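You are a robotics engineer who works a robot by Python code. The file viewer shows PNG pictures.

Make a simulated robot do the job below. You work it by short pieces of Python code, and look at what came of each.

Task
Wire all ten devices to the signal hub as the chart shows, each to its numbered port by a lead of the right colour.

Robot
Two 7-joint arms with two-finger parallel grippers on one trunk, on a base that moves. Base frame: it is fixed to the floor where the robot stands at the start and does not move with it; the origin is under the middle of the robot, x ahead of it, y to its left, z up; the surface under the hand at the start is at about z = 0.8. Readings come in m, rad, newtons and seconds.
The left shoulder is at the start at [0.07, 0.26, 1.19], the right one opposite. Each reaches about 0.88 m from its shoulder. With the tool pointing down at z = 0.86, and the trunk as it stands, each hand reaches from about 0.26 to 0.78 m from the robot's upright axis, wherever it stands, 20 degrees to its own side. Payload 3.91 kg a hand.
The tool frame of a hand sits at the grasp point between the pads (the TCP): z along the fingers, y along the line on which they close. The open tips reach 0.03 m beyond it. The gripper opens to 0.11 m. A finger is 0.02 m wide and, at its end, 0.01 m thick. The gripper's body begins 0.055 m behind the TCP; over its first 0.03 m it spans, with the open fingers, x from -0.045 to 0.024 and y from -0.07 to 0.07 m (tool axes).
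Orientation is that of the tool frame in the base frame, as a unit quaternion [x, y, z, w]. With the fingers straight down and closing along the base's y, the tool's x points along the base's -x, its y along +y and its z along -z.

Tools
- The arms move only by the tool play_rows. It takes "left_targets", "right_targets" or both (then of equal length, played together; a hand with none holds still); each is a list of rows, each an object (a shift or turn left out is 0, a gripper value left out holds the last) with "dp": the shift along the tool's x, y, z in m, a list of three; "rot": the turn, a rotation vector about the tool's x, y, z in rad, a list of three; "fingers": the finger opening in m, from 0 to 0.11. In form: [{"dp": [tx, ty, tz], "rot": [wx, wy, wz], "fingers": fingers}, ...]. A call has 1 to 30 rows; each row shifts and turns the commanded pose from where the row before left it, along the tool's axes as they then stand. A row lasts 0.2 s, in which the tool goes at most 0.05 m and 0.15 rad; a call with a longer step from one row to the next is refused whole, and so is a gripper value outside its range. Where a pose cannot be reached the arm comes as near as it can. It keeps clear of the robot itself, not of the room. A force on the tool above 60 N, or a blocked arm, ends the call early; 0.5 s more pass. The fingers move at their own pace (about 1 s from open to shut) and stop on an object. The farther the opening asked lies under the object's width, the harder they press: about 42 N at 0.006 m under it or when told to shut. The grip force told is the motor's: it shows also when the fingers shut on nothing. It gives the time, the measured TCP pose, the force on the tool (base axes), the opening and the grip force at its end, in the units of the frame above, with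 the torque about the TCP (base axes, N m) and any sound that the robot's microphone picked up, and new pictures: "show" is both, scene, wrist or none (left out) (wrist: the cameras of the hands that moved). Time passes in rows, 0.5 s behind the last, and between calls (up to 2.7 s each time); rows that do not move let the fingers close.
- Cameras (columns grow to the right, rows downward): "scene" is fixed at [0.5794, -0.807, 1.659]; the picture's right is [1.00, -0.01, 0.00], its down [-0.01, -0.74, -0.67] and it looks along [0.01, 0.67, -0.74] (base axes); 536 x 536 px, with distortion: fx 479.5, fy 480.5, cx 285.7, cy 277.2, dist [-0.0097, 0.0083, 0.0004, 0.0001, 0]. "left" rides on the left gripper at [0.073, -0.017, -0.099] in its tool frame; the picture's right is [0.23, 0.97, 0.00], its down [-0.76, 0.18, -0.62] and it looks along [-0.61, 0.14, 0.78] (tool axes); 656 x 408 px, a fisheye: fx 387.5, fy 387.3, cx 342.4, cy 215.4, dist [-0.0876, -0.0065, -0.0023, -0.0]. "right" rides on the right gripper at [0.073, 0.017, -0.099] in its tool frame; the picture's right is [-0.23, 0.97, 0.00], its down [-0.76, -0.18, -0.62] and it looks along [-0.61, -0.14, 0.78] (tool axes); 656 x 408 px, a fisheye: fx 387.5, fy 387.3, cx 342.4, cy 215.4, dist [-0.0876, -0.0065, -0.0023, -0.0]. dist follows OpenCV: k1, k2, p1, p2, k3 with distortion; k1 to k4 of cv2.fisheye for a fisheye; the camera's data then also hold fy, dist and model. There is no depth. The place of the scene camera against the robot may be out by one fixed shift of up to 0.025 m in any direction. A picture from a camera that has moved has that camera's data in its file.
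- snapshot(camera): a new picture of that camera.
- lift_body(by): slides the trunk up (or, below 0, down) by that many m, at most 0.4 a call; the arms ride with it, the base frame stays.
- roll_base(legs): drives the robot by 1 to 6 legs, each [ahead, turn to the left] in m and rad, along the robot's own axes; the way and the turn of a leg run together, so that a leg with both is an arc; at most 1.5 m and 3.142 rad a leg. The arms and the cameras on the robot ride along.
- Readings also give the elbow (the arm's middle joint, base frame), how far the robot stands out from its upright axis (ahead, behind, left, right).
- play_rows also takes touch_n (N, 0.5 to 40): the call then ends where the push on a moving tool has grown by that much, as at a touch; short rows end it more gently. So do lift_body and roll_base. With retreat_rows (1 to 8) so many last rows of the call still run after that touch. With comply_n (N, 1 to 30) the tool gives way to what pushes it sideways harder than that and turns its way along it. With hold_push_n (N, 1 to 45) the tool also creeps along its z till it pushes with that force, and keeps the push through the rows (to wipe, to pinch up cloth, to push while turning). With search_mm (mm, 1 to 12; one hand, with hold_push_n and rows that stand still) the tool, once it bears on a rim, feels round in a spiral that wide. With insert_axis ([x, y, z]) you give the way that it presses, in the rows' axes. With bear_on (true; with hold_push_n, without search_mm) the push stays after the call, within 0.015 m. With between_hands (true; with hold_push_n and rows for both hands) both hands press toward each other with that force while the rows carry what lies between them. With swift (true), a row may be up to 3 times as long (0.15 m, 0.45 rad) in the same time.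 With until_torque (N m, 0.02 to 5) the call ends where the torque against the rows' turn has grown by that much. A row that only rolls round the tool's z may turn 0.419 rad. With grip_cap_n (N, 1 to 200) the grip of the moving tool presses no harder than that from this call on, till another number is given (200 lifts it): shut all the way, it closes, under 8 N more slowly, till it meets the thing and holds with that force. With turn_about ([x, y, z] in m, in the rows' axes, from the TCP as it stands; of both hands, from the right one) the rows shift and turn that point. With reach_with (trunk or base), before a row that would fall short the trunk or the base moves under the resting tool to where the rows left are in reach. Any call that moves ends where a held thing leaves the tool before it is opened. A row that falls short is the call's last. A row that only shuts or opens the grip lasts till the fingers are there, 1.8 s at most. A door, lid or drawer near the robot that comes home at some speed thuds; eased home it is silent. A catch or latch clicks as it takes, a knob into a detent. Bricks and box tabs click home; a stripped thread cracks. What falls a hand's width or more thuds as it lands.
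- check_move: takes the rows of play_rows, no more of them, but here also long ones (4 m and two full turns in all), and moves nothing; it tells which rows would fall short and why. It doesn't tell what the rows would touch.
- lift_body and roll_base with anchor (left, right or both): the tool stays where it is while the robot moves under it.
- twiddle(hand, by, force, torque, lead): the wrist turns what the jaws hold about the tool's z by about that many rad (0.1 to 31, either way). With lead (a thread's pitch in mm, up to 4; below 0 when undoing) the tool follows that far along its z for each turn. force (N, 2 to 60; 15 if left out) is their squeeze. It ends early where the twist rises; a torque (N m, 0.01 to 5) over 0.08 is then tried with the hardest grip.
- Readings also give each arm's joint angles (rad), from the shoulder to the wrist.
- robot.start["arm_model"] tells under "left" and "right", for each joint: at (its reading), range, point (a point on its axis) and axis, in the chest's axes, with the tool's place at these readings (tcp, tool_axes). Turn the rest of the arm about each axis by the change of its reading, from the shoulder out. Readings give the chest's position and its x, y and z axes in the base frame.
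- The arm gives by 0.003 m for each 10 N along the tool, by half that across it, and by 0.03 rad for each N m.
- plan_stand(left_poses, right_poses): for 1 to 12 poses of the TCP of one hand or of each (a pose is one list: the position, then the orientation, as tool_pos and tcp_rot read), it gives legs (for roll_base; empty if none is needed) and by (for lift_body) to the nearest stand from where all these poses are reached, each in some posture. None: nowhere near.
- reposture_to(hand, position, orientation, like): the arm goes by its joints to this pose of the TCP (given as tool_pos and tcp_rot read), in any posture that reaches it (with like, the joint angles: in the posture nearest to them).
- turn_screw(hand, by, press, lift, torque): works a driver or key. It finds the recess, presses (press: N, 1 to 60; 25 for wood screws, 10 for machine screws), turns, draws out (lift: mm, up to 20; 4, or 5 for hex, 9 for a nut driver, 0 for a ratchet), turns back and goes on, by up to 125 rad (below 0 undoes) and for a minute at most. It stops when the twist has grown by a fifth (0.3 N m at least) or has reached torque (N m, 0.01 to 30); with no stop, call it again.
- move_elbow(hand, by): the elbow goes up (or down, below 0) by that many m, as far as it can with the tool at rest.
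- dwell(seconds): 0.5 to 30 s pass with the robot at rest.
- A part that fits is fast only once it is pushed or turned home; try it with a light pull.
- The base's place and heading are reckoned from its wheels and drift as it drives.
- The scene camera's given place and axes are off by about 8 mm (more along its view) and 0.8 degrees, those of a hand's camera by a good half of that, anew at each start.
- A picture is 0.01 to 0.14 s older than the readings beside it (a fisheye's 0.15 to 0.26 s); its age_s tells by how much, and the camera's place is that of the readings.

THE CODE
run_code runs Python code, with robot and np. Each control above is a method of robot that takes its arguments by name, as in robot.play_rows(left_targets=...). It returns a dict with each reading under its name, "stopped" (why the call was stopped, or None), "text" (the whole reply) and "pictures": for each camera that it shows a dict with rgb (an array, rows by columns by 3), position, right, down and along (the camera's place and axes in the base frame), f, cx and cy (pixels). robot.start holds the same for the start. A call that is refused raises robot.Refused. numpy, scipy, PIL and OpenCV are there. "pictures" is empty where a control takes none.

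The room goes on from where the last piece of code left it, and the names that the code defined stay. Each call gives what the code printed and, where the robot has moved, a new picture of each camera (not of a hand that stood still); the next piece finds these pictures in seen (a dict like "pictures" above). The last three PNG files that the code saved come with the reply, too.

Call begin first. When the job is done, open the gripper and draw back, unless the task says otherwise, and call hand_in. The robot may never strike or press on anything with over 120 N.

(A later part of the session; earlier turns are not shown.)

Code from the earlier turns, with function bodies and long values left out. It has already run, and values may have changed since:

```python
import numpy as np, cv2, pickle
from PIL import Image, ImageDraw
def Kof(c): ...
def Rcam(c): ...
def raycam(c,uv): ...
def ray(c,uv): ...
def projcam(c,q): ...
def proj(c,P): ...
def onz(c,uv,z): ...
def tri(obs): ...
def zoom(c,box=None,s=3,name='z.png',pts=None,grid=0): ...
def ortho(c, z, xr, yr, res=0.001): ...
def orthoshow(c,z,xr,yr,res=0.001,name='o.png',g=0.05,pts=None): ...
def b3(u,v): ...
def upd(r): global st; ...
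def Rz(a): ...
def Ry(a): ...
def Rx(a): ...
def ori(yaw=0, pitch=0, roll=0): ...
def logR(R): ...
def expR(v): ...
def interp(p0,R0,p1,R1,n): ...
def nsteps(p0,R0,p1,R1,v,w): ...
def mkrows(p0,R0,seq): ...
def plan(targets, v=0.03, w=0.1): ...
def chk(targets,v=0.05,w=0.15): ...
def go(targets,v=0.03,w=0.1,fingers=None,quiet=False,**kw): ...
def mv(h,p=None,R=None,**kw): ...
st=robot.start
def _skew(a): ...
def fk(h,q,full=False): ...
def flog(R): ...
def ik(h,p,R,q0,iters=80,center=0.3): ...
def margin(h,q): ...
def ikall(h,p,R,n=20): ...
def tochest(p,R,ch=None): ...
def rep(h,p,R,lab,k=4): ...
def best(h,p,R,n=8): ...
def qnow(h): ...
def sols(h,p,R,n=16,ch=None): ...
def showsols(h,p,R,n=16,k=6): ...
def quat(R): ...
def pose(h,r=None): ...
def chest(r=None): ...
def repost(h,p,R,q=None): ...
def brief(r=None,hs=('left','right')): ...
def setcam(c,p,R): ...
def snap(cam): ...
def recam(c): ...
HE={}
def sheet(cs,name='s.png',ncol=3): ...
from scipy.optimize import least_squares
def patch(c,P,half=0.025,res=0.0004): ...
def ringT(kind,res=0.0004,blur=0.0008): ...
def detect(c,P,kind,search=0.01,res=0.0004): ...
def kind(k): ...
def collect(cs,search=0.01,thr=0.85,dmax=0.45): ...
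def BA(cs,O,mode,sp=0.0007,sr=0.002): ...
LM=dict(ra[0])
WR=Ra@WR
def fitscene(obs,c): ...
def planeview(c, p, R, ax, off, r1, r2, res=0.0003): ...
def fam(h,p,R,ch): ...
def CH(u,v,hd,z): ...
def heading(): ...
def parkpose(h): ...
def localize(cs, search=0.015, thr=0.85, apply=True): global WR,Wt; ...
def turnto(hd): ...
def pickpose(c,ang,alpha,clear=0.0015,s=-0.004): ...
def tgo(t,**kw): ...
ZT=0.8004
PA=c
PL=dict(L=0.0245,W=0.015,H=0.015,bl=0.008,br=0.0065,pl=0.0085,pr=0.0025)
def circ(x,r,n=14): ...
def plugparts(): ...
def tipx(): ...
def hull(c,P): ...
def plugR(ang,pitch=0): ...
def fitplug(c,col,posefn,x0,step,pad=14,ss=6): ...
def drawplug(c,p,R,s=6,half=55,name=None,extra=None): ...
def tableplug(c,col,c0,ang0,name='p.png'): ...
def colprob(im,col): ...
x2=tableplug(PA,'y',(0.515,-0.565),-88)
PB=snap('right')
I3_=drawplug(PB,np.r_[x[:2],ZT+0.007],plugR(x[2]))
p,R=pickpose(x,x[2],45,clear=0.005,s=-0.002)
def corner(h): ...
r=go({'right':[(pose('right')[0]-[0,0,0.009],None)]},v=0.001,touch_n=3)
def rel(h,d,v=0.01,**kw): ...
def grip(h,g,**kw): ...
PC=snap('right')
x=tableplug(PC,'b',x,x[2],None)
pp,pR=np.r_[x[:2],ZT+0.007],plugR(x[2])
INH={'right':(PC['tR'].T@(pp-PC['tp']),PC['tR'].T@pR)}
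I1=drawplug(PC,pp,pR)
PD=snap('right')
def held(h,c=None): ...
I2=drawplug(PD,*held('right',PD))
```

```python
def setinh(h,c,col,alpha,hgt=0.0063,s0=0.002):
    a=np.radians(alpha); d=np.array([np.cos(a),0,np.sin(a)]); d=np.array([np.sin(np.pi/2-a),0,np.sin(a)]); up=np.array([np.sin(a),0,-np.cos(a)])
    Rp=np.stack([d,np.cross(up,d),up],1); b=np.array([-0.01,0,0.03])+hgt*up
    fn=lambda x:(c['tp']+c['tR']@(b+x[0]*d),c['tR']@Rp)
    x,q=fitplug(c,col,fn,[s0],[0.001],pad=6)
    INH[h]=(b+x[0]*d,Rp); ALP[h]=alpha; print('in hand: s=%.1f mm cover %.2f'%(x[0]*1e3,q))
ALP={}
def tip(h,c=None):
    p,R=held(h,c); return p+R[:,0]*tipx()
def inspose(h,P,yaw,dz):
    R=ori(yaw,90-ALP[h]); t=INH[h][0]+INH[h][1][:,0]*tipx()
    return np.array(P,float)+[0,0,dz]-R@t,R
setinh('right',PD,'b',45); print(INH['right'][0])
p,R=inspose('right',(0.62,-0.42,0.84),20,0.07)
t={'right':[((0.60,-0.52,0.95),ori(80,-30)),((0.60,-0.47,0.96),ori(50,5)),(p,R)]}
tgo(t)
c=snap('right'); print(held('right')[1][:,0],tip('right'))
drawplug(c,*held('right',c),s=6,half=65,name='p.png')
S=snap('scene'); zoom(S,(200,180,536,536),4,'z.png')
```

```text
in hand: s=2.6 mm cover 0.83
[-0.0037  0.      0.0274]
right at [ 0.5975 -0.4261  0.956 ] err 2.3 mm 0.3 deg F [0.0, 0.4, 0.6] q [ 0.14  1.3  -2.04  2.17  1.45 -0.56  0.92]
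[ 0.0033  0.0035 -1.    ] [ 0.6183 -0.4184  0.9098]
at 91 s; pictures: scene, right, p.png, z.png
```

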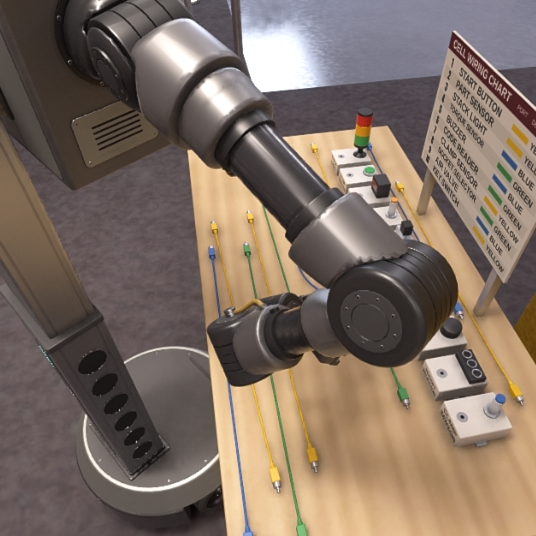

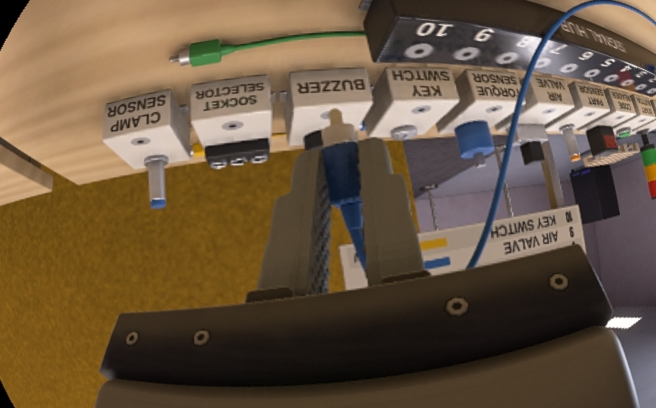

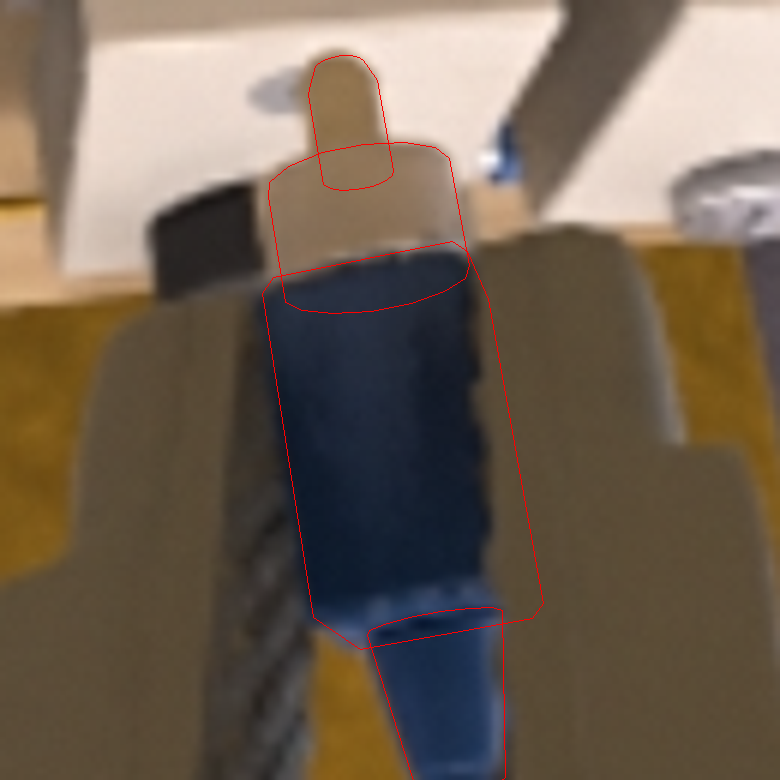

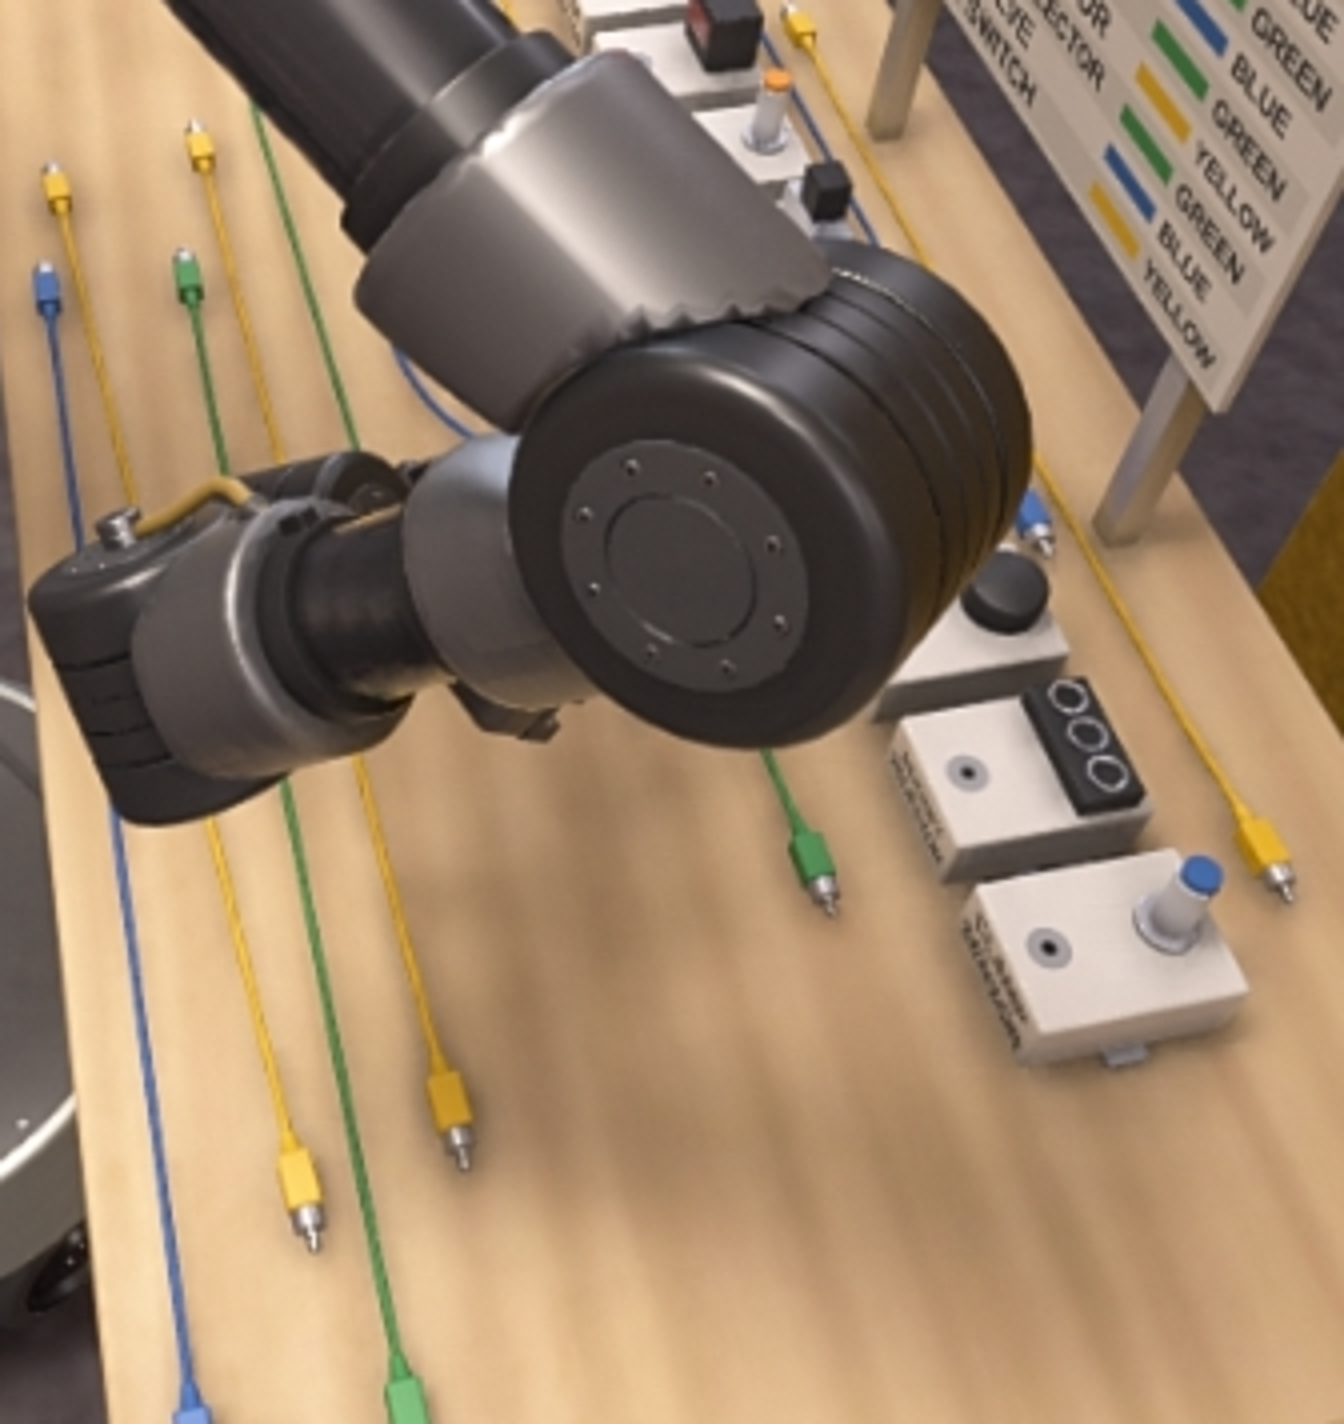

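```python
def refine(c,search=0.006,thr=0.8,sp=0.0015,sr=0.0022,verbose=True,dmax=0.4):
    # returns a copy of c with tool pose refined on the rings
    O=collect([c],search,thr,dmax)
    if not O: print('no rings'); return c
    hp,hR=HE[c['cam']]; L=np.array([LM[o[1]] for o in O]); U=np.array([o[2] for o in O])
    def f(x):
        p=c['tp']+x[:3]; R=expR(x[3:])@c['tR']
        return np.r_[((projcam(c,(L-(p+R@hp))@(R@hR))-U)/0.25).ravel(),x[:3]/np.array([sp,sp,sp*0.7]),x[3:]/np.array([sr,sr,sr*1.5])]
    s=least_squares(f,np.zeros(6),loss='soft_l1',x_scale=0.001); x=s.x
    d=dict(c); d['tp']=c['tp']+x[:3]; d['tR']=expR(x[3:])@c['tR']; recam(d); d['rings']=[o[1] for o in O]
    if verbose: print('rings',[(o[1],round(o[3],2)) for o in O],'corr mm',np.round(x[:3]*1e3,1),'deg',np.round(np.degrees(x[3:]),2),'px %.2f'%(s.fun[:-6].std()*0.25))
    return d
def aim(h,k,name='p.png'):
    c=refine(snap(h)); t=tip(h,c); e=LM[k]-t
    print('socket - tip (mm)',np.round(e*1e3,1),'axis',held(h,c)[1][:,0])
    if name: drawplug(c,*held(h,c),s=5,half=85,name=name,extra=proj(c,[LM[k],[t[0],t[1],LM[k][2]]]))
    return e,c
tgo({'left':[((0.50,0.12,1.12),ori(-55,18))]})
p,R=inspose('right',LM['buzzer'],22,0.03)
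tgo({'right':[(p+[-0.03,0,0.04],R),(p,R)]})
e,c=aim('right','buzzer')
cl=snap('left'); zoom(cl['rgb'][::-1,::-1],None,2,'l.png')
```

```text
left at [0.5001 0.1174 1.1196] err 2.6 mm 0.2 deg F [0.3, 0.5, -0.1] q [ 1.7   0.25 -1.92  2.02 -0.92 -0.09  1.75]
right at [ 0.7644 -0.3928  0.9143] err 5.0 mm 0.6 deg F [0.2, -0.5, 0.2] q [ 0.46  1.35 -1.75  1.82  0.57 -0.57  1.51]
rings [('air', 0.97), ('torque', 0.9), ('key', 0.93), ('buzzer', 0.93), ('socket', 0.93)] corr mm [-1.  -0.2  1.1] deg [-0.03  0.   -0.45] px 0.50
socket - tip (mm) [  4.9   2.6 -28.7] axis [-0.0002 -0.0038 -1.    ]
at 96 s; pictures: scene, right, left, p.png, l.png
```

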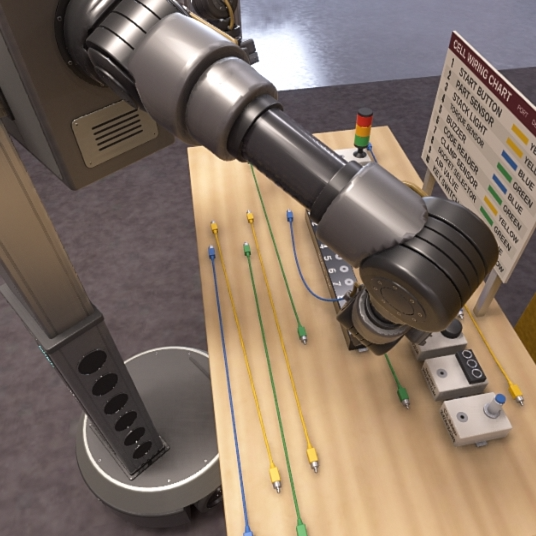

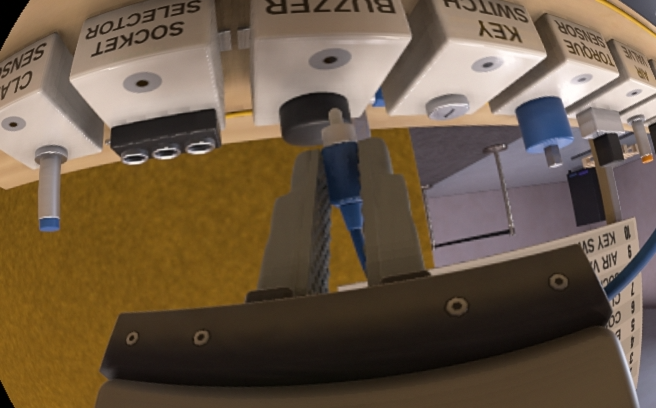

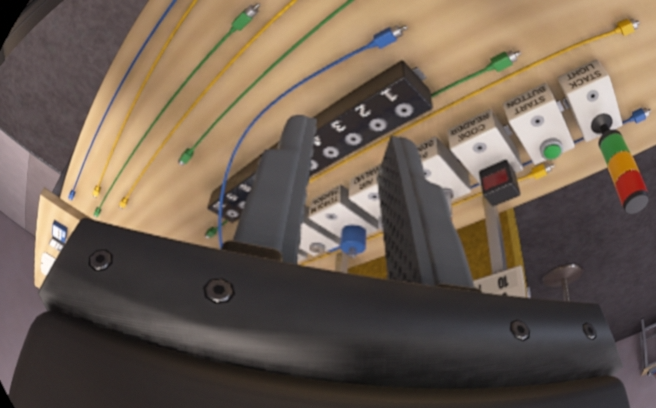

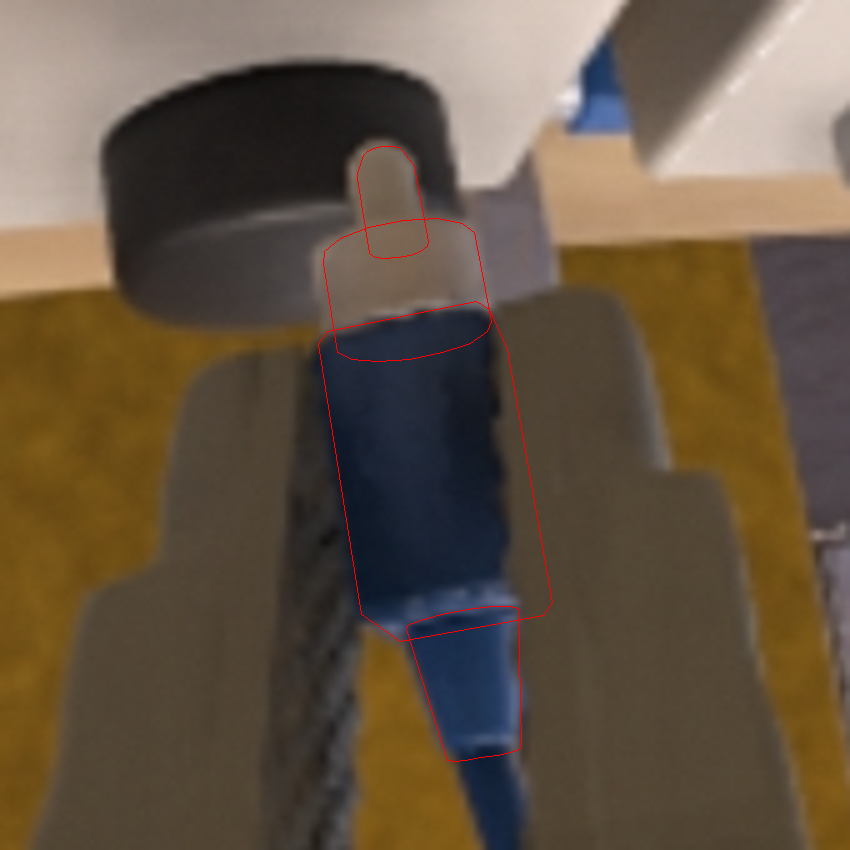

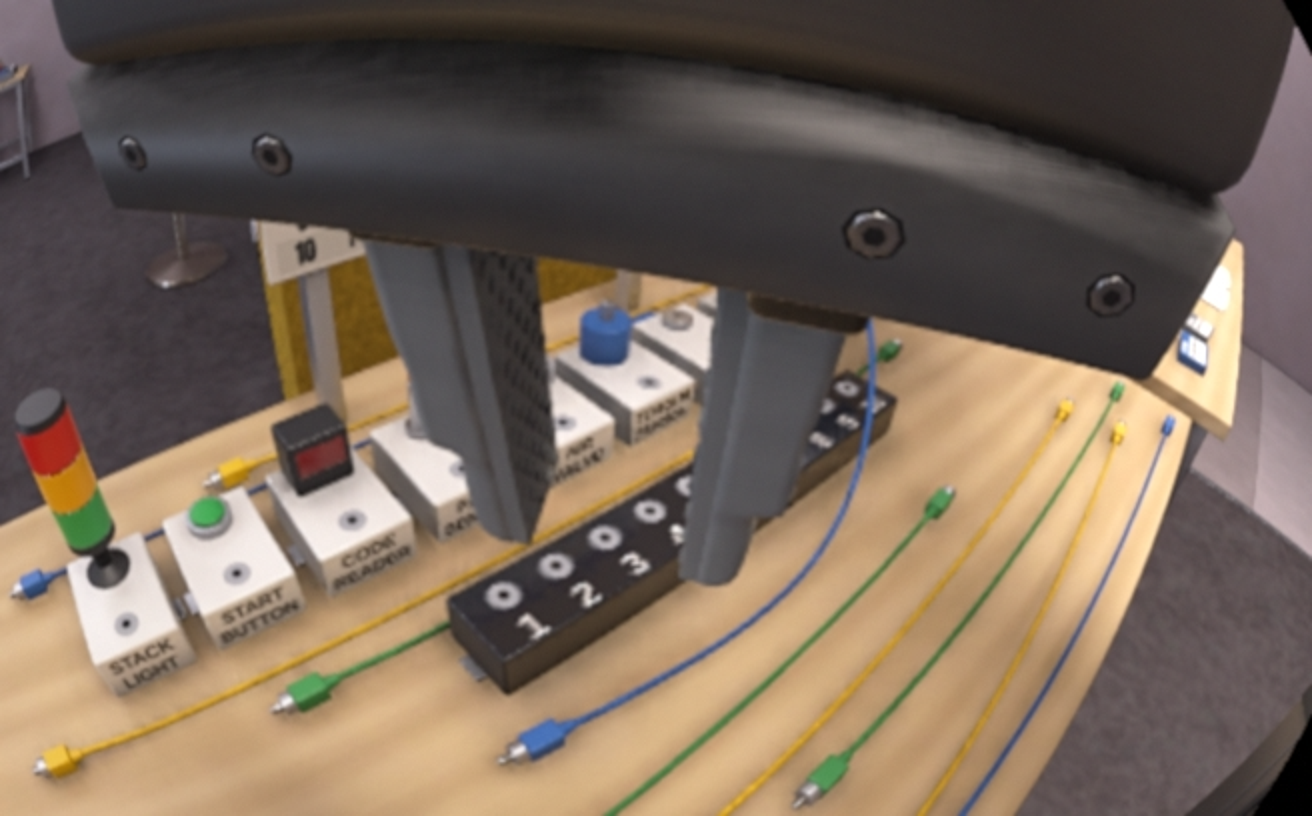

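```python
rel('right',e+[0,0,0.008],v=0.008)
e,c=aim('right','buzzer'); brief(hs=('right',))
ims=[Image.fromarray(patch(c,LM[k],0.02,0.0001)[0]) for k in ('key','buzzer','socket')]; sheet(ims,'s.png')
```

```text
rings [('torque', 0.96), ('key', 0.97), ('buzzer', 0.94), ('socket', 0.89)] corr mm [-0.4  1.1  0.5] deg [ 0.02  0.   -0.44] px 0.18
socket - tip (mm) [-2.6 -1.5 -7.9] axis [-0.0002 -0.0031 -1.    ]
right p [ 0.7713 -0.3901  0.8941] F [-0.2  0.1  0. ] T [0.0, -0.04, 0.01] gap 0.0137 42.3 q [ 0.45  1.3  -1.74  1.73  0.56 -0.55  1.54]
at 97 s; pictures: scene, right, p.png, s.png
```

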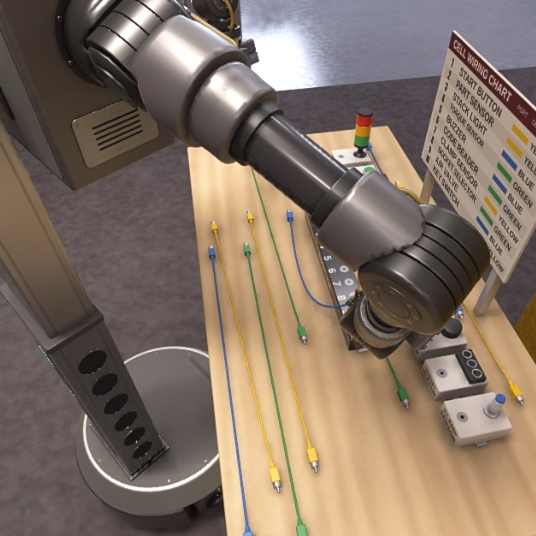

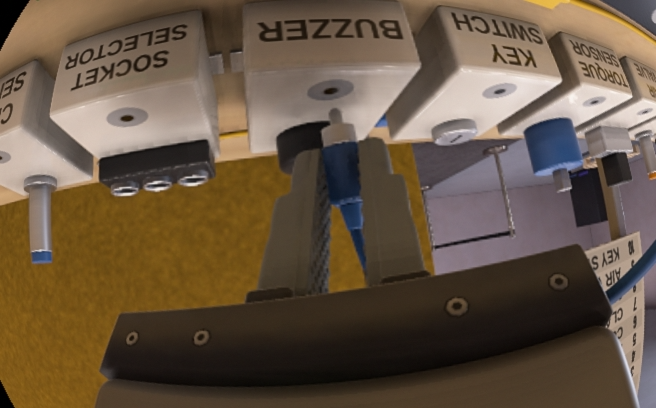

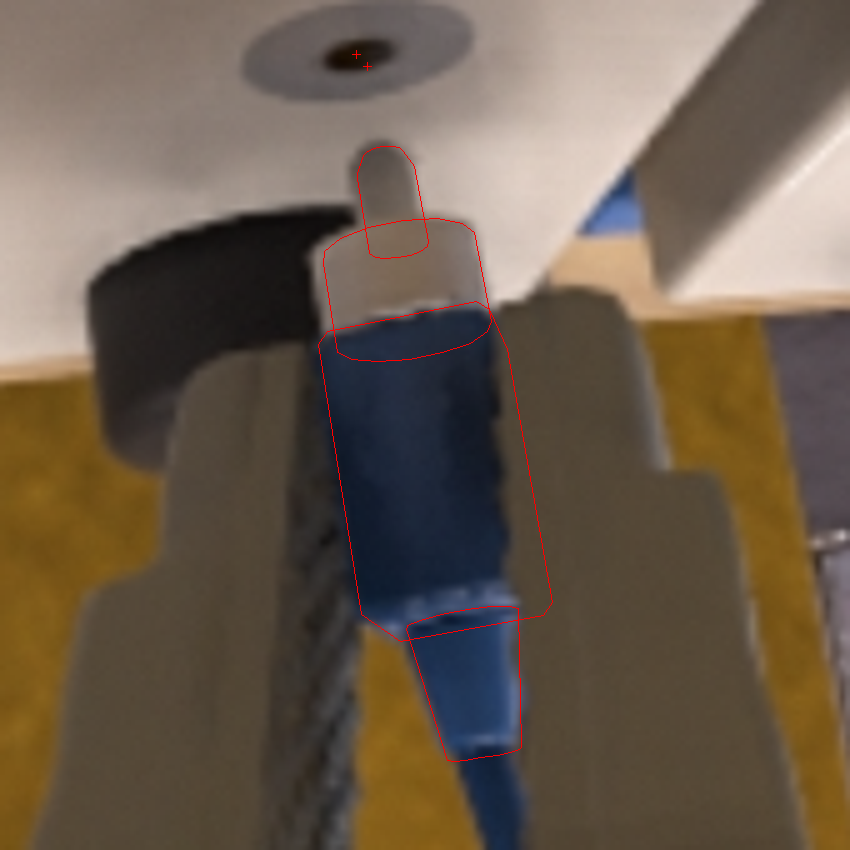

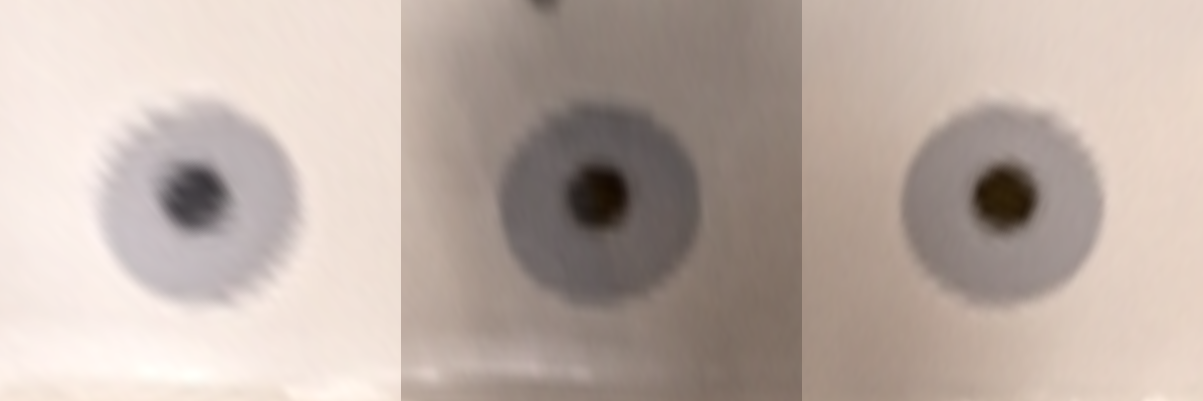

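```python
def servo(h,k,dz,tol=0.0007,n=5):
    for i in range(n):
        e,c=aim(h,k,None)
        if np.linalg.norm(e[:2])<tol and abs(e[2]+dz)<0.0015: break
        rel(h,e+[0,0,dz],v=0.008)
    return e,c
e,c=servo('right','buzzer',0.005)
r=rel('right',[0,0,-0.018],v=0.001,touch_n=6); print(r['text'])
e,c=aim('right','buzzer')
```

```text
rings [('torque', 0.96), ('key', 0.97), ('buzzer', 0.94), ('socket', 0.89)] corr mm [-0.4  1.1  0.5] deg [ 0.02  0.   -0.45] px 0.17
socket - tip (mm) [-2.6 -1.5 -7.9] axis [-0.0002 -0.003  -1.    ]
rings [('key', 0.97), ('buzzer', 0.91), ('socket', 0.89)] corr mm [ 1.2 -0.2  1.4] deg [-0.11 -0.01 -0.63] px 0.19
socket - tip (mm) [-1.4 -0.5 -5.3] axis [ 0.0007 -0.0041 -1.    ]
rings [('key', 0.97), ('buzzer', 0.88), ('socket', 0.88)] corr mm [0.2 1.  2. ] deg [-0.08 -0.01 -0.49] px 0.22
socket - tip (mm) [-0.6 -0.2 -4.4] axis [ 0.0018 -0.0046 -1.    ]
STOPPED: stopped in row 11 (right hand): the force on the tool changed by as much as was asked; the commanded pose now lies on the row's line, as far along as the tool got
right at [ 0.7695 -0.3893  0.8824] err 11.6 mm 0.7 deg F [1.1, 3.4, -1.9] q [ 0.43  1.27 -1.74  1.69  0.6  -0.53  1.54]
time: 100.8
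left_tool_pos: [0.4721, 0.2063, 1.1192]
left_tcp_rot: [0.377, 0.913, -0.059, 0.144]
left_force: [0.3, 0.1, 0.0]
left_torque: [0.0, 0.03, -0.04]
left_finger_gap: 0.0263
left_finger_force: 0.0
left_joint angles: [1.712, 0.25, -1.916, 2.033, -0.927, -0.077, 1.761]
left_elbow: [0.2709, 0.4347, 1.4513]
right_tool_pos: [0.8285, -0.2421, 0.8824]
right_tcp_rot: [-0.254, 0.887, 0.108, 0.371]
right_force: [1.1, 3.4, -1.9]
right_torque: [0.11, -0.07, 0.04]
right_finger_gap: 0.0137
right_finger_force: 42.8
right_joint angles: [0.429, 1.272, -1.745, 1.691, 0.595, -0.529, 1.538]
right_elbow: [0.7002, -0.458, 1.2802]
right joints allow a turn about the tool's z of: [1.571, -4.712]
trunk travel left (down, up): [-0.92, 0.02]
robot x, y, heading: [0.1851, -0.1098, 0.77]
stands out: [0.502, 0.284, 0.395, 0.681]
chest position: [0.1834, -0.107, 1.4086]
chest axes: [[0.7163, 0.6978, -0.0003], [-0.6978, 0.7163, 0.0001], [0.0003, 0.0002, 1.0]]
stopped in row 11 (right hand): the force on the tool changed by as much as was asked; the commanded pose now lies on the row's line, as far along as the tool got
rings [('torque', 0.93), ('key', 0.97), (9, 0.84), ('socket', 0.89)] corr mm [-0.7 -0.9  0.2] deg [ 0.02 -0.12 -0.54] px 0.42
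socket - tip (mm) [-0.9 -0.8  3.8] axis [ 0.0083  0.0061 -0.9999]
at 101 s; pictures: scene, right, p.png
```

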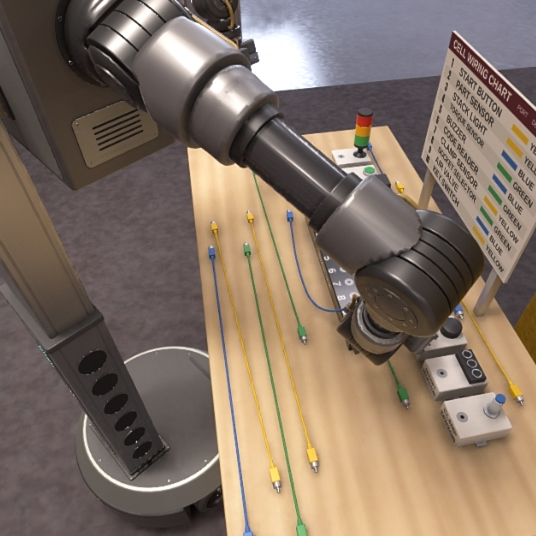

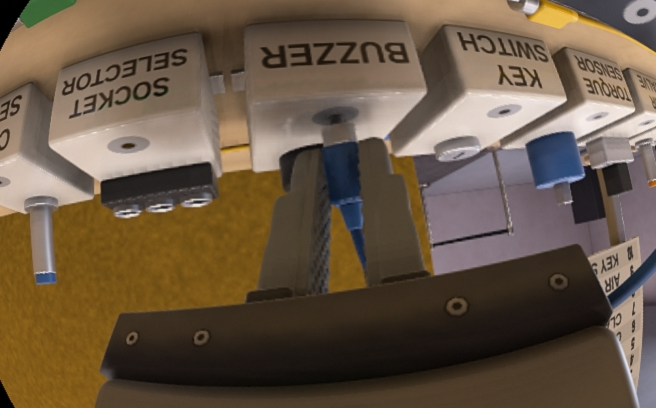

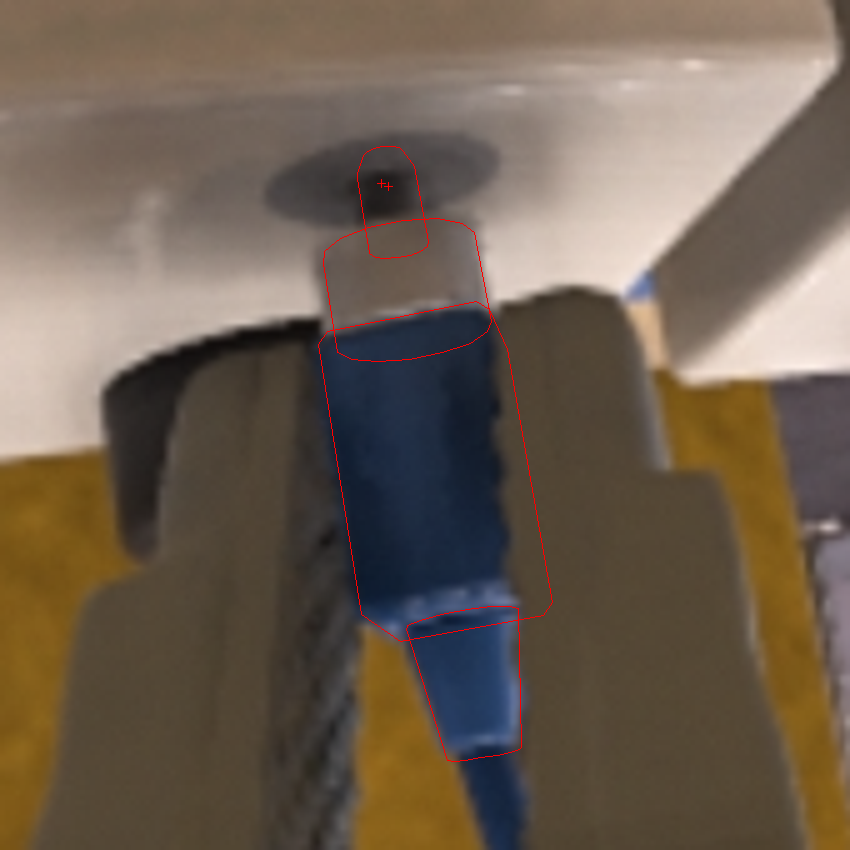

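```python
ax=[float(v) for v in INH['right'][1][:,0]]
r=upd(robot.play_rows(right_targets=[{}]*10,hold_push_n=15,insert_axis=ax)); print(r['text'])
e,c=aim('right','buzzer')
```

```text
time: 103.3
left_tool_pos: [0.4706, 0.2085, 1.1196]
left_tcp_rot: [0.377, 0.913, -0.058, 0.145]
left_force: [0.3, 0.1, 0.0]
left_mean force: [0.01, 0.05, 0.06]
left_torque: [0.0, 0.02, -0.04]
left_finger_gap: 0.0263
left_finger_force: 0.0
left_joint angles: [1.712, 0.25, -1.916, 2.033, -0.927, -0.077, 1.761]
left_elbow: [0.2709, 0.4347, 1.4513]
right_tool_pos: [0.8281, -0.2423, 0.8756]
right_tcp_rot: [-0.253, 0.886, 0.107, 0.374]
right_force: [-1.1, 1.1, 15.7]
right_mean force: [0.41, 2.59, 10.11]
right_torque: [0.27, -0.17, 0.05]
right_finger_gap: 0.0137
right_finger_force: 42.0
right_joint angles: [0.417, 1.253, -1.742, 1.66, 0.604, -0.52, 1.543]
right_elbow: [0.6966, -0.4539, 1.2741]
right joints allow a turn about the tool's z of: [1.571, -4.712]
trunk travel left (down, up): [-0.92, 0.02]
robot x, y, heading: [0.1851, -0.1098, 0.77]
stands out: [0.501, 0.284, 0.398, 0.676]
chest position: [0.18, -0.1055, 1.4099]
chest axes: [[0.7163, 0.6978, 0.0007], [-0.6978, 0.7163, -0.0016], [-0.0016, 0.0006, 1.0]]
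heard: snap
rings [('key', 0.97), ('socket', 0.9)] corr mm [ 0.1 -1.3  0.7] deg [ 0.33 -0.   -0.14] px 0.06
socket - tip (mm) [-1.4 -0.6 10. ] axis [ 0.0126  0.0111 -0.9999]
at 103 s; pictures: scene, right, p.png
```

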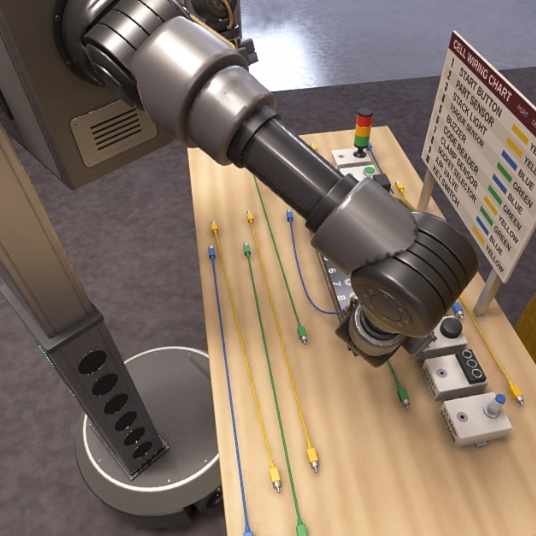

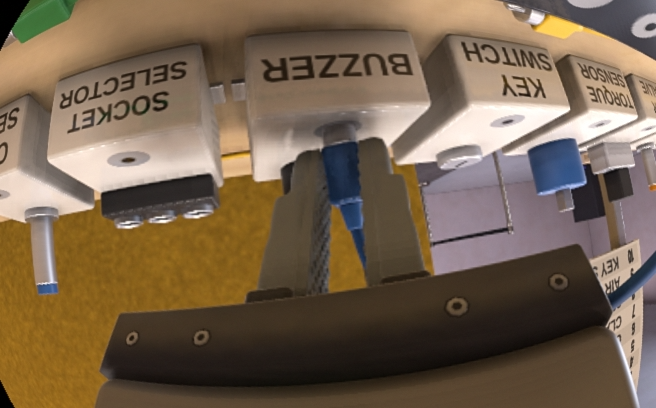

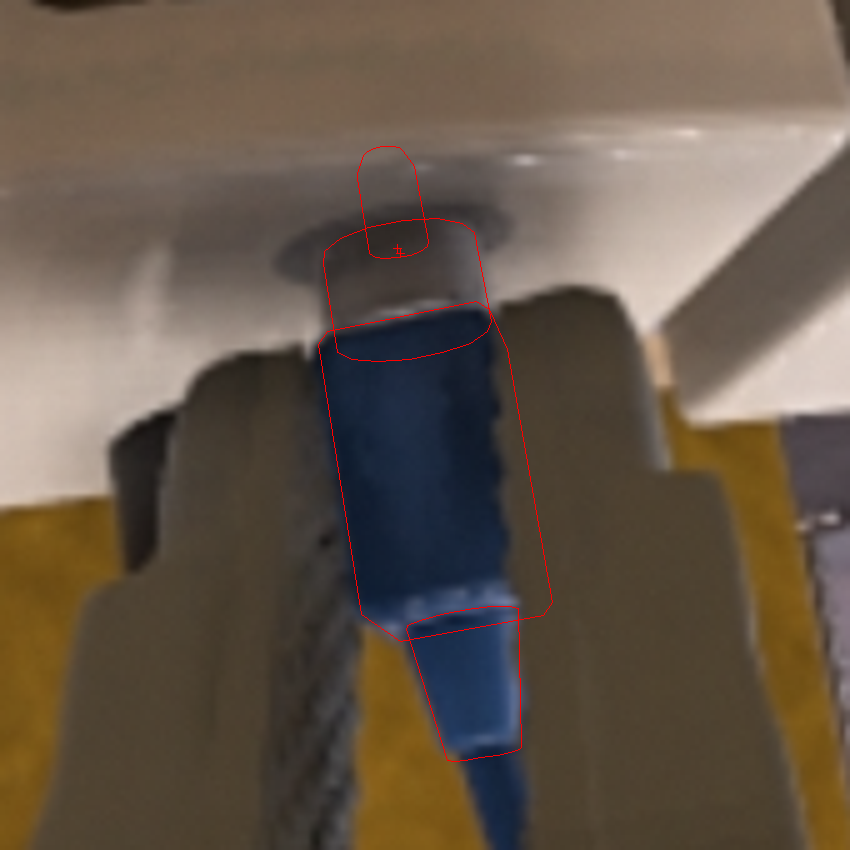

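```python
def meanF(h,t=0.6):
    r=upd(robot.dwell(seconds=t)); return WR@np.array(r.get(h+'_mean force',r[h+'_force']))
print(meanF('right'))
for i in range(8):
    F=meanF('right'); print(F,pose('right')[0],st['text'].split('\n')[-1])
    if F[2]<-2.0: break
    rel('right',[0,0,float(np.clip((F[2]+3)*0.00016,0.0004,0.002))])
e,c=aim('right','buzzer')
```

```text
[-0.029   2.1904 14.52  ]
[ 0.2616  2.2799 14.66  ] [ 0.769  -0.3894  0.8756] chest axes: [[0.7162, 0.6978, 0.0007], [-0.6978, 0.7162, -0.0015], [-0.0015, 0.0006, 1.0]]
[2.122  2.4502 7.42  ] [ 0.7691 -0.3894  0.8756] chest axes: [[0.7162, 0.6979, 0.0], [-0.6979, 0.7162, -0.0007], [-0.0005, 0.0005, 1.0]]
[2.2179 1.6909 6.02  ] [ 0.7692 -0.3893  0.8757] chest axes: [[0.7163, 0.6978, -0.0001], [-0.6978, 0.7163, -0.0004], [-0.0002, 0.0003, 1.0]]
[2.7482 1.869  1.69  ] [ 0.7693 -0.3892  0.8758] chest axes: [[0.7162, 0.6979, -0.0004], [-0.6979, 0.7162, 0.0001], [0.0004, 0.0002, 1.0]]
[2.8008 2.7742 1.57  ] [ 0.7693 -0.3893  0.8758] chest axes: [[0.7162, 0.6979, -0.0005], [-0.6979, 0.7162, -0.0001], [0.0003, 0.0004, 1.0]]
[2.6478 3.3305 1.09  ] [ 0.7693 -0.3893  0.8758] chest axes: [[0.7162, 0.6978, -0.0005], [-0.6978, 0.7162, -0.0001], [0.0003, 0.0004, 1.0]]
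[ 2.7873  3.3153 -0.48  ] [ 0.7694 -0.3893  0.8758] chest axes: [[0.7162, 0.6979, -0.0007], [-0.6979, 0.7162, 0.0002], [0.0006, 0.0004, 1.0]]
[ 3.2542  3.0882 -0.9   ] [ 0.7694 -0.3893  0.8758] chest axes: [[0.7162, 0.6979, -0.0007], [-0.6979, 0.7162, 0.0002], [0.0006, 0.0004, 1.0]]
rings [('torque', 0.94), ('key', 0.97), ('socket', 0.89)] corr mm [-0.1 -0.9  0.8] deg [ 0.07 -0.   -0.44] px 0.13
socket - tip (mm) [-1.1 -0.7  9.9] axis [ 0.0019  0.0046 -1.    ]
at 112 s; pictures: scene, p.png
```

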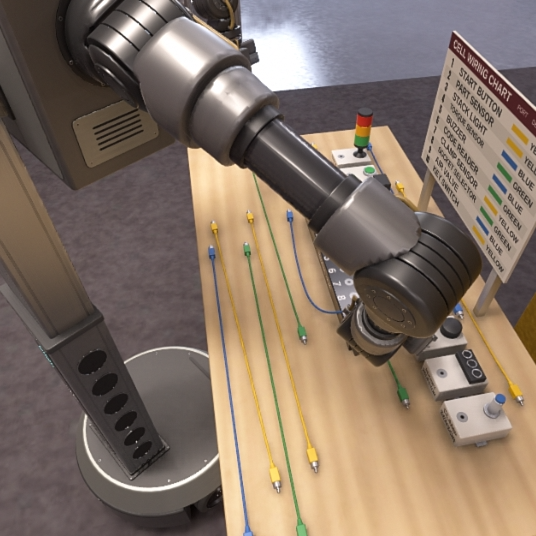

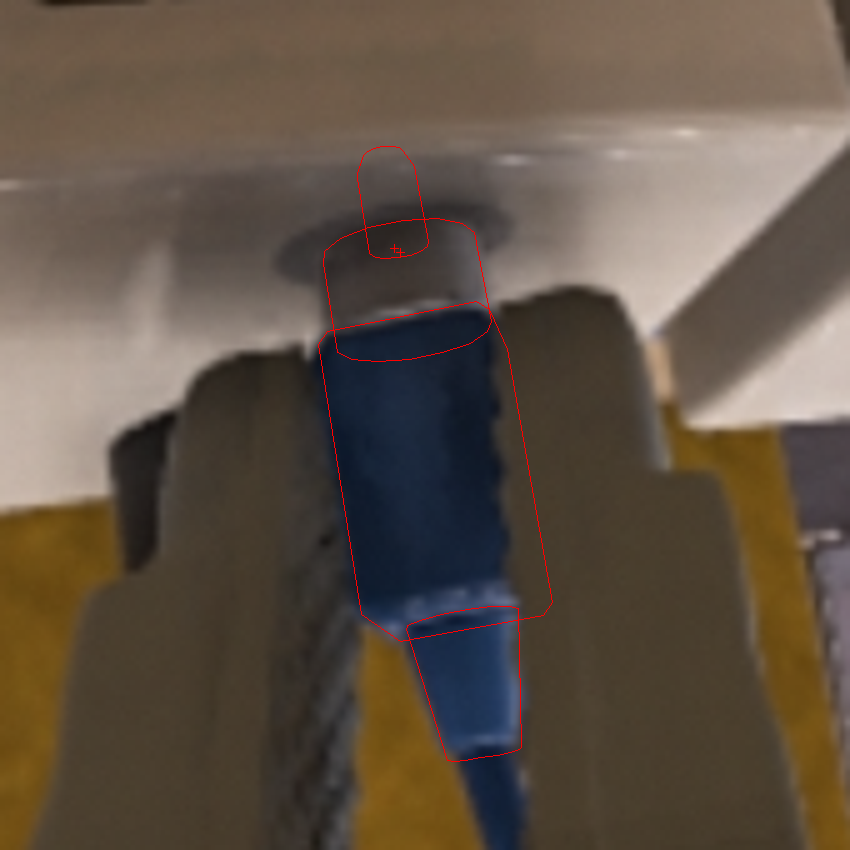

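```python
rel('right',[0.0007,0.0005,0.001]); F=meanF('right'); print(F,pose('right')[0])
e,c=aim('right','buzzer',None)
rel('right',[0,0,-0.001])
grip('right',0.026)
p,R=pose('right')
go({'right':[(p-R[:,2]*0.05,R)]},v=0.008,touch_n=5)
c1=snap('right')
go({'right':[(p-R[:,2]*0.12+[0,0,0.03],R)]},v=0.015,touch_n=5)
c2=snap('right'); sheet([c1['rgb'][::-1,::-1],c2['rgb'][::-1,::-1]],'s.png',2)
```

```text
[ 0.9491  4.2183 -4.53  ] [ 0.7698 -0.3898  0.8762]
rings [('torque', 0.93), ('key', 0.97), ('socket', 0.88)] corr mm [-0.1 -0.5  0.6] deg [-0.06 -0.   -0.59] px 0.20
socket - tip (mm) [-1.2 -0.7  9.9] axis [-0.0039  0.0049 -1.    ]
right p [ 0.7697 -0.3897  0.8761] F [-0.3  0.2  0.3] T [-0.01, -0.03, -0.01] gap 0.0255 0.0 q [ 0.42  1.26 -1.73  1.67  0.58 -0.52  1.55]
right at [ 0.7361 -0.4029  0.9125] err 1.4 mm 0.6 deg F [-0.4, 0.3, -0.6] q [ 0.37  1.36 -1.75  1.85  0.68 -0.57  1.45]
right at [ 0.6928 -0.4227  0.9911] err 1.7 mm 0.2 deg F [0.8, -1.0, 0.1] q [ 0.29  1.56 -1.78  2.15  0.85 -0.58  1.29]
at 122 s; pictures: scene, right, s.png
```

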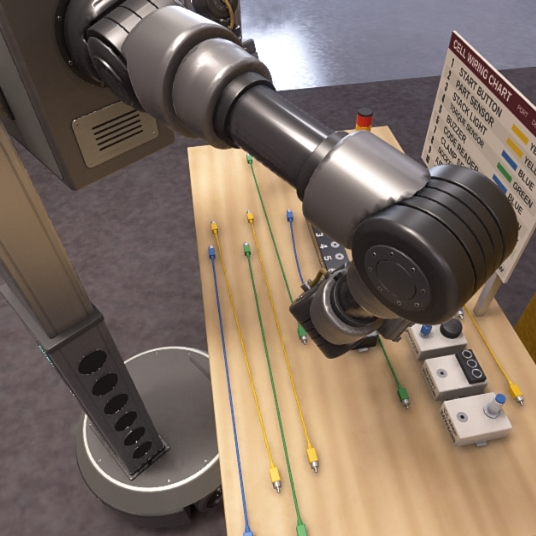

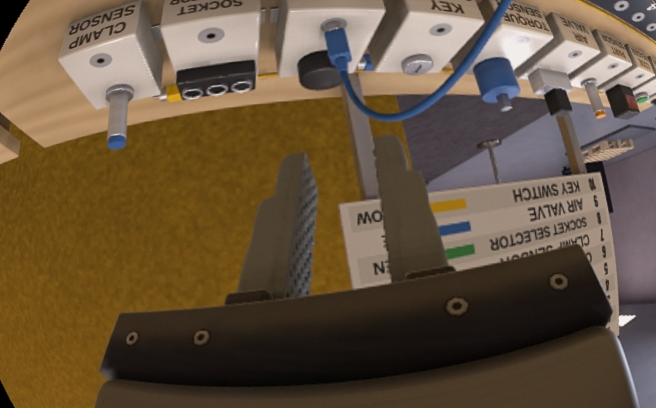

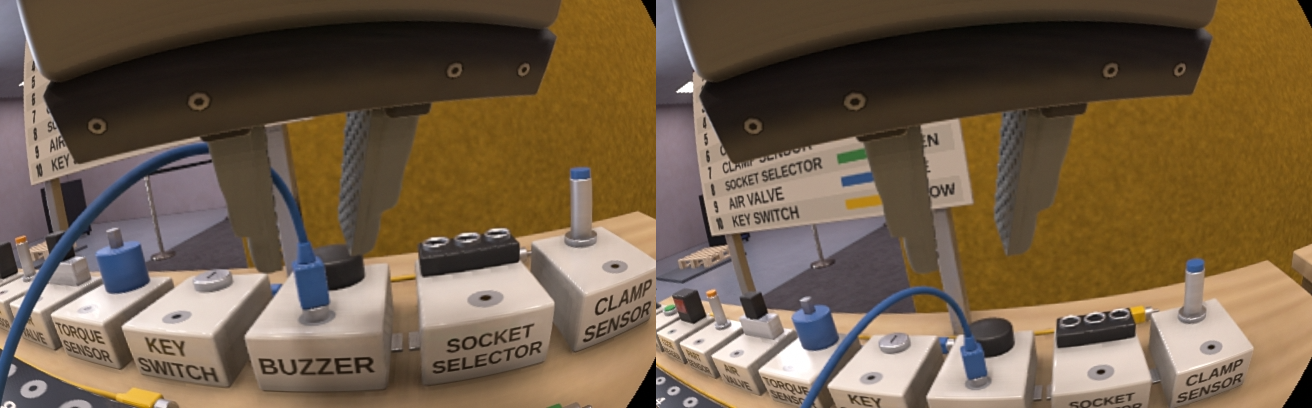

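```python
def park(h,z=1.12):
    p,R=parkpose(h); p[2]=z
    p0,R0=pose(h); way=[]
    if p0[2]<1.04: way.append((np.r_[p0[:2],1.06],R0))
    way.append((p,R))
    s=chk({h:way})
    if 'every row' in s: go({h:way},quiet=True); return
    print('park by rows fails:',s)
    if p0[2]<1.04: tgo({h:way[:1]},quiet=True)
    q=fam(h,p,R,chest())[1]; repost(h,p,R,q)
def look(h,v=-0.1,u=0.62,z=1.08):
    s=1 if h=='left' else -1
    tgo({h:[((u,v,z),ori(-s*45,5))]},quiet=True)
    c=snap(h); localize([c]); return c
park('right'); park('left')
turnto(-38)
c=look('left',-0.05); zoom(c['rgb'][::-1,::-1],None,2,'l.png')
orthoshow(c,0.807,(0.45,0.9),(-0.45,0.25),0.0007,'o.png')
```

```text
left at [0.3407 0.3376 1.1193] err 4.1 mm 0.3 deg F [0.0, -0.7, 0.3] q [ 1.84  0.76 -2.11  2.21 -1.17 -0.04  2.35]
heading -40.8 chest [ 0.1602 -0.1395  1.4149] None
NOT RUN: left hand would fall short: row 4 (row 4: joint 3, 4 at its end (1 is at the shoulder); short by 0.025 m and 0.087 rad; the last pose is in reach with the trunk moved by -0.35 m; with reach_with the robot looks for a place from which the rows are in reach)
Traceback (most recent call last):
  File "code36", line 18, in <module>
    c=look('left',-0.05); zoom(c['rgb'][::-1,::-1],None,2,'l.png')
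  File "code36", line 14, in look
    tgo({h:[((u,v,z),ori(-s*45,5))]},quiet=True)
    ~~~^^^^^^^^^^^^^^^^^^^^^^^^^^^^^^^^^^^^^^^^^
RuntimeError: out of reach
at 132 s; pictures: scene, right, left
```

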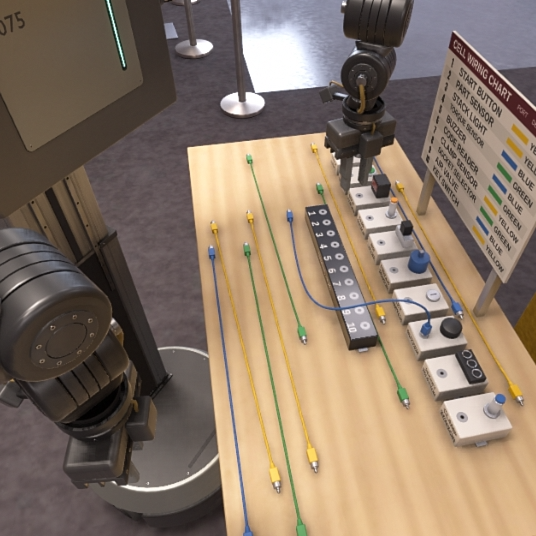

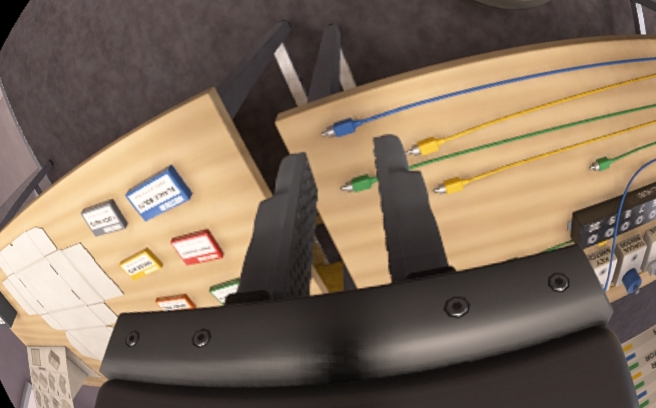

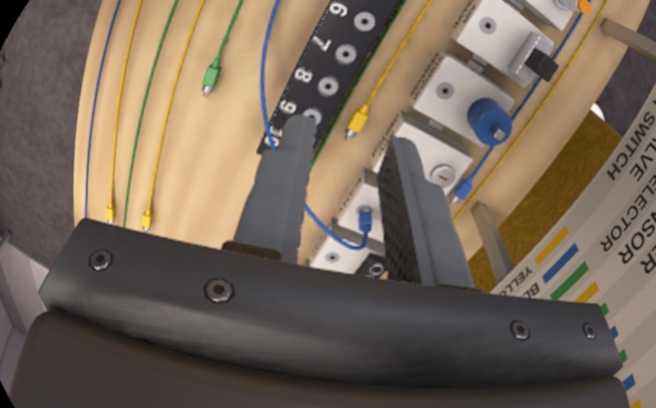

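```python
c=snap('left'); localize([c]); localize([c],0.005)
def goto(h,p,R,zsafe=1.02,mids=None,v=0.03,force_repost=False):
    # free-air transit, then straight down to p
    p=np.array(p,float); p0,R0=pose(h); top=np.r_[p[:2],max(p[2],zsafe)]
    way=([(np.r_[p0[:2],zsafe],R0)] if p0[2]<zsafe-0.01 else [])+(mids or [])+[(top,R),(p,R)]
    s=chk({h:way})
    if 'every row' in s and not force_repost: return go({h:way},v=v)
    print('rows fail:',s); raise RuntimeError('reach')
p,R=pickpose((0.60,0.045),90,45,clear=0.05)
print(fam('left',p,R,chest()))
t={'left':[((0.62,-0.05,1.02),ori(-80,-20)),(p+[0,0,0.05],R),(p,R)]}
tgo(t,fingers={'left':0.028})
c=snap('left'); x=tableplug(c,'b',(0.60,0.045),90)
```

```text
localize n=5 shift -0.4 -5.2 mm yaw -0.89 rms 0.1
localize n=5 shift -0.0 -0.0 mm yaw -0.08 rms 0.1
(0.13649569500507996, array([ 1.1242,  0.4931, -2.3935,  1.7341, -1.3296, -0.1864,  2.1402]))
left at [0.6011 0.0298 0.8784] err 3.1 mm 0.4 deg F [-0.7, 0.0, 0.3] q [ 1.16  0.47 -2.48  1.74 -1.26 -0.16  2.15]
plug [ 0.6014  0.0567 84.6512] cover 0.94
at 135 s; pictures: scene, left, p.png
```

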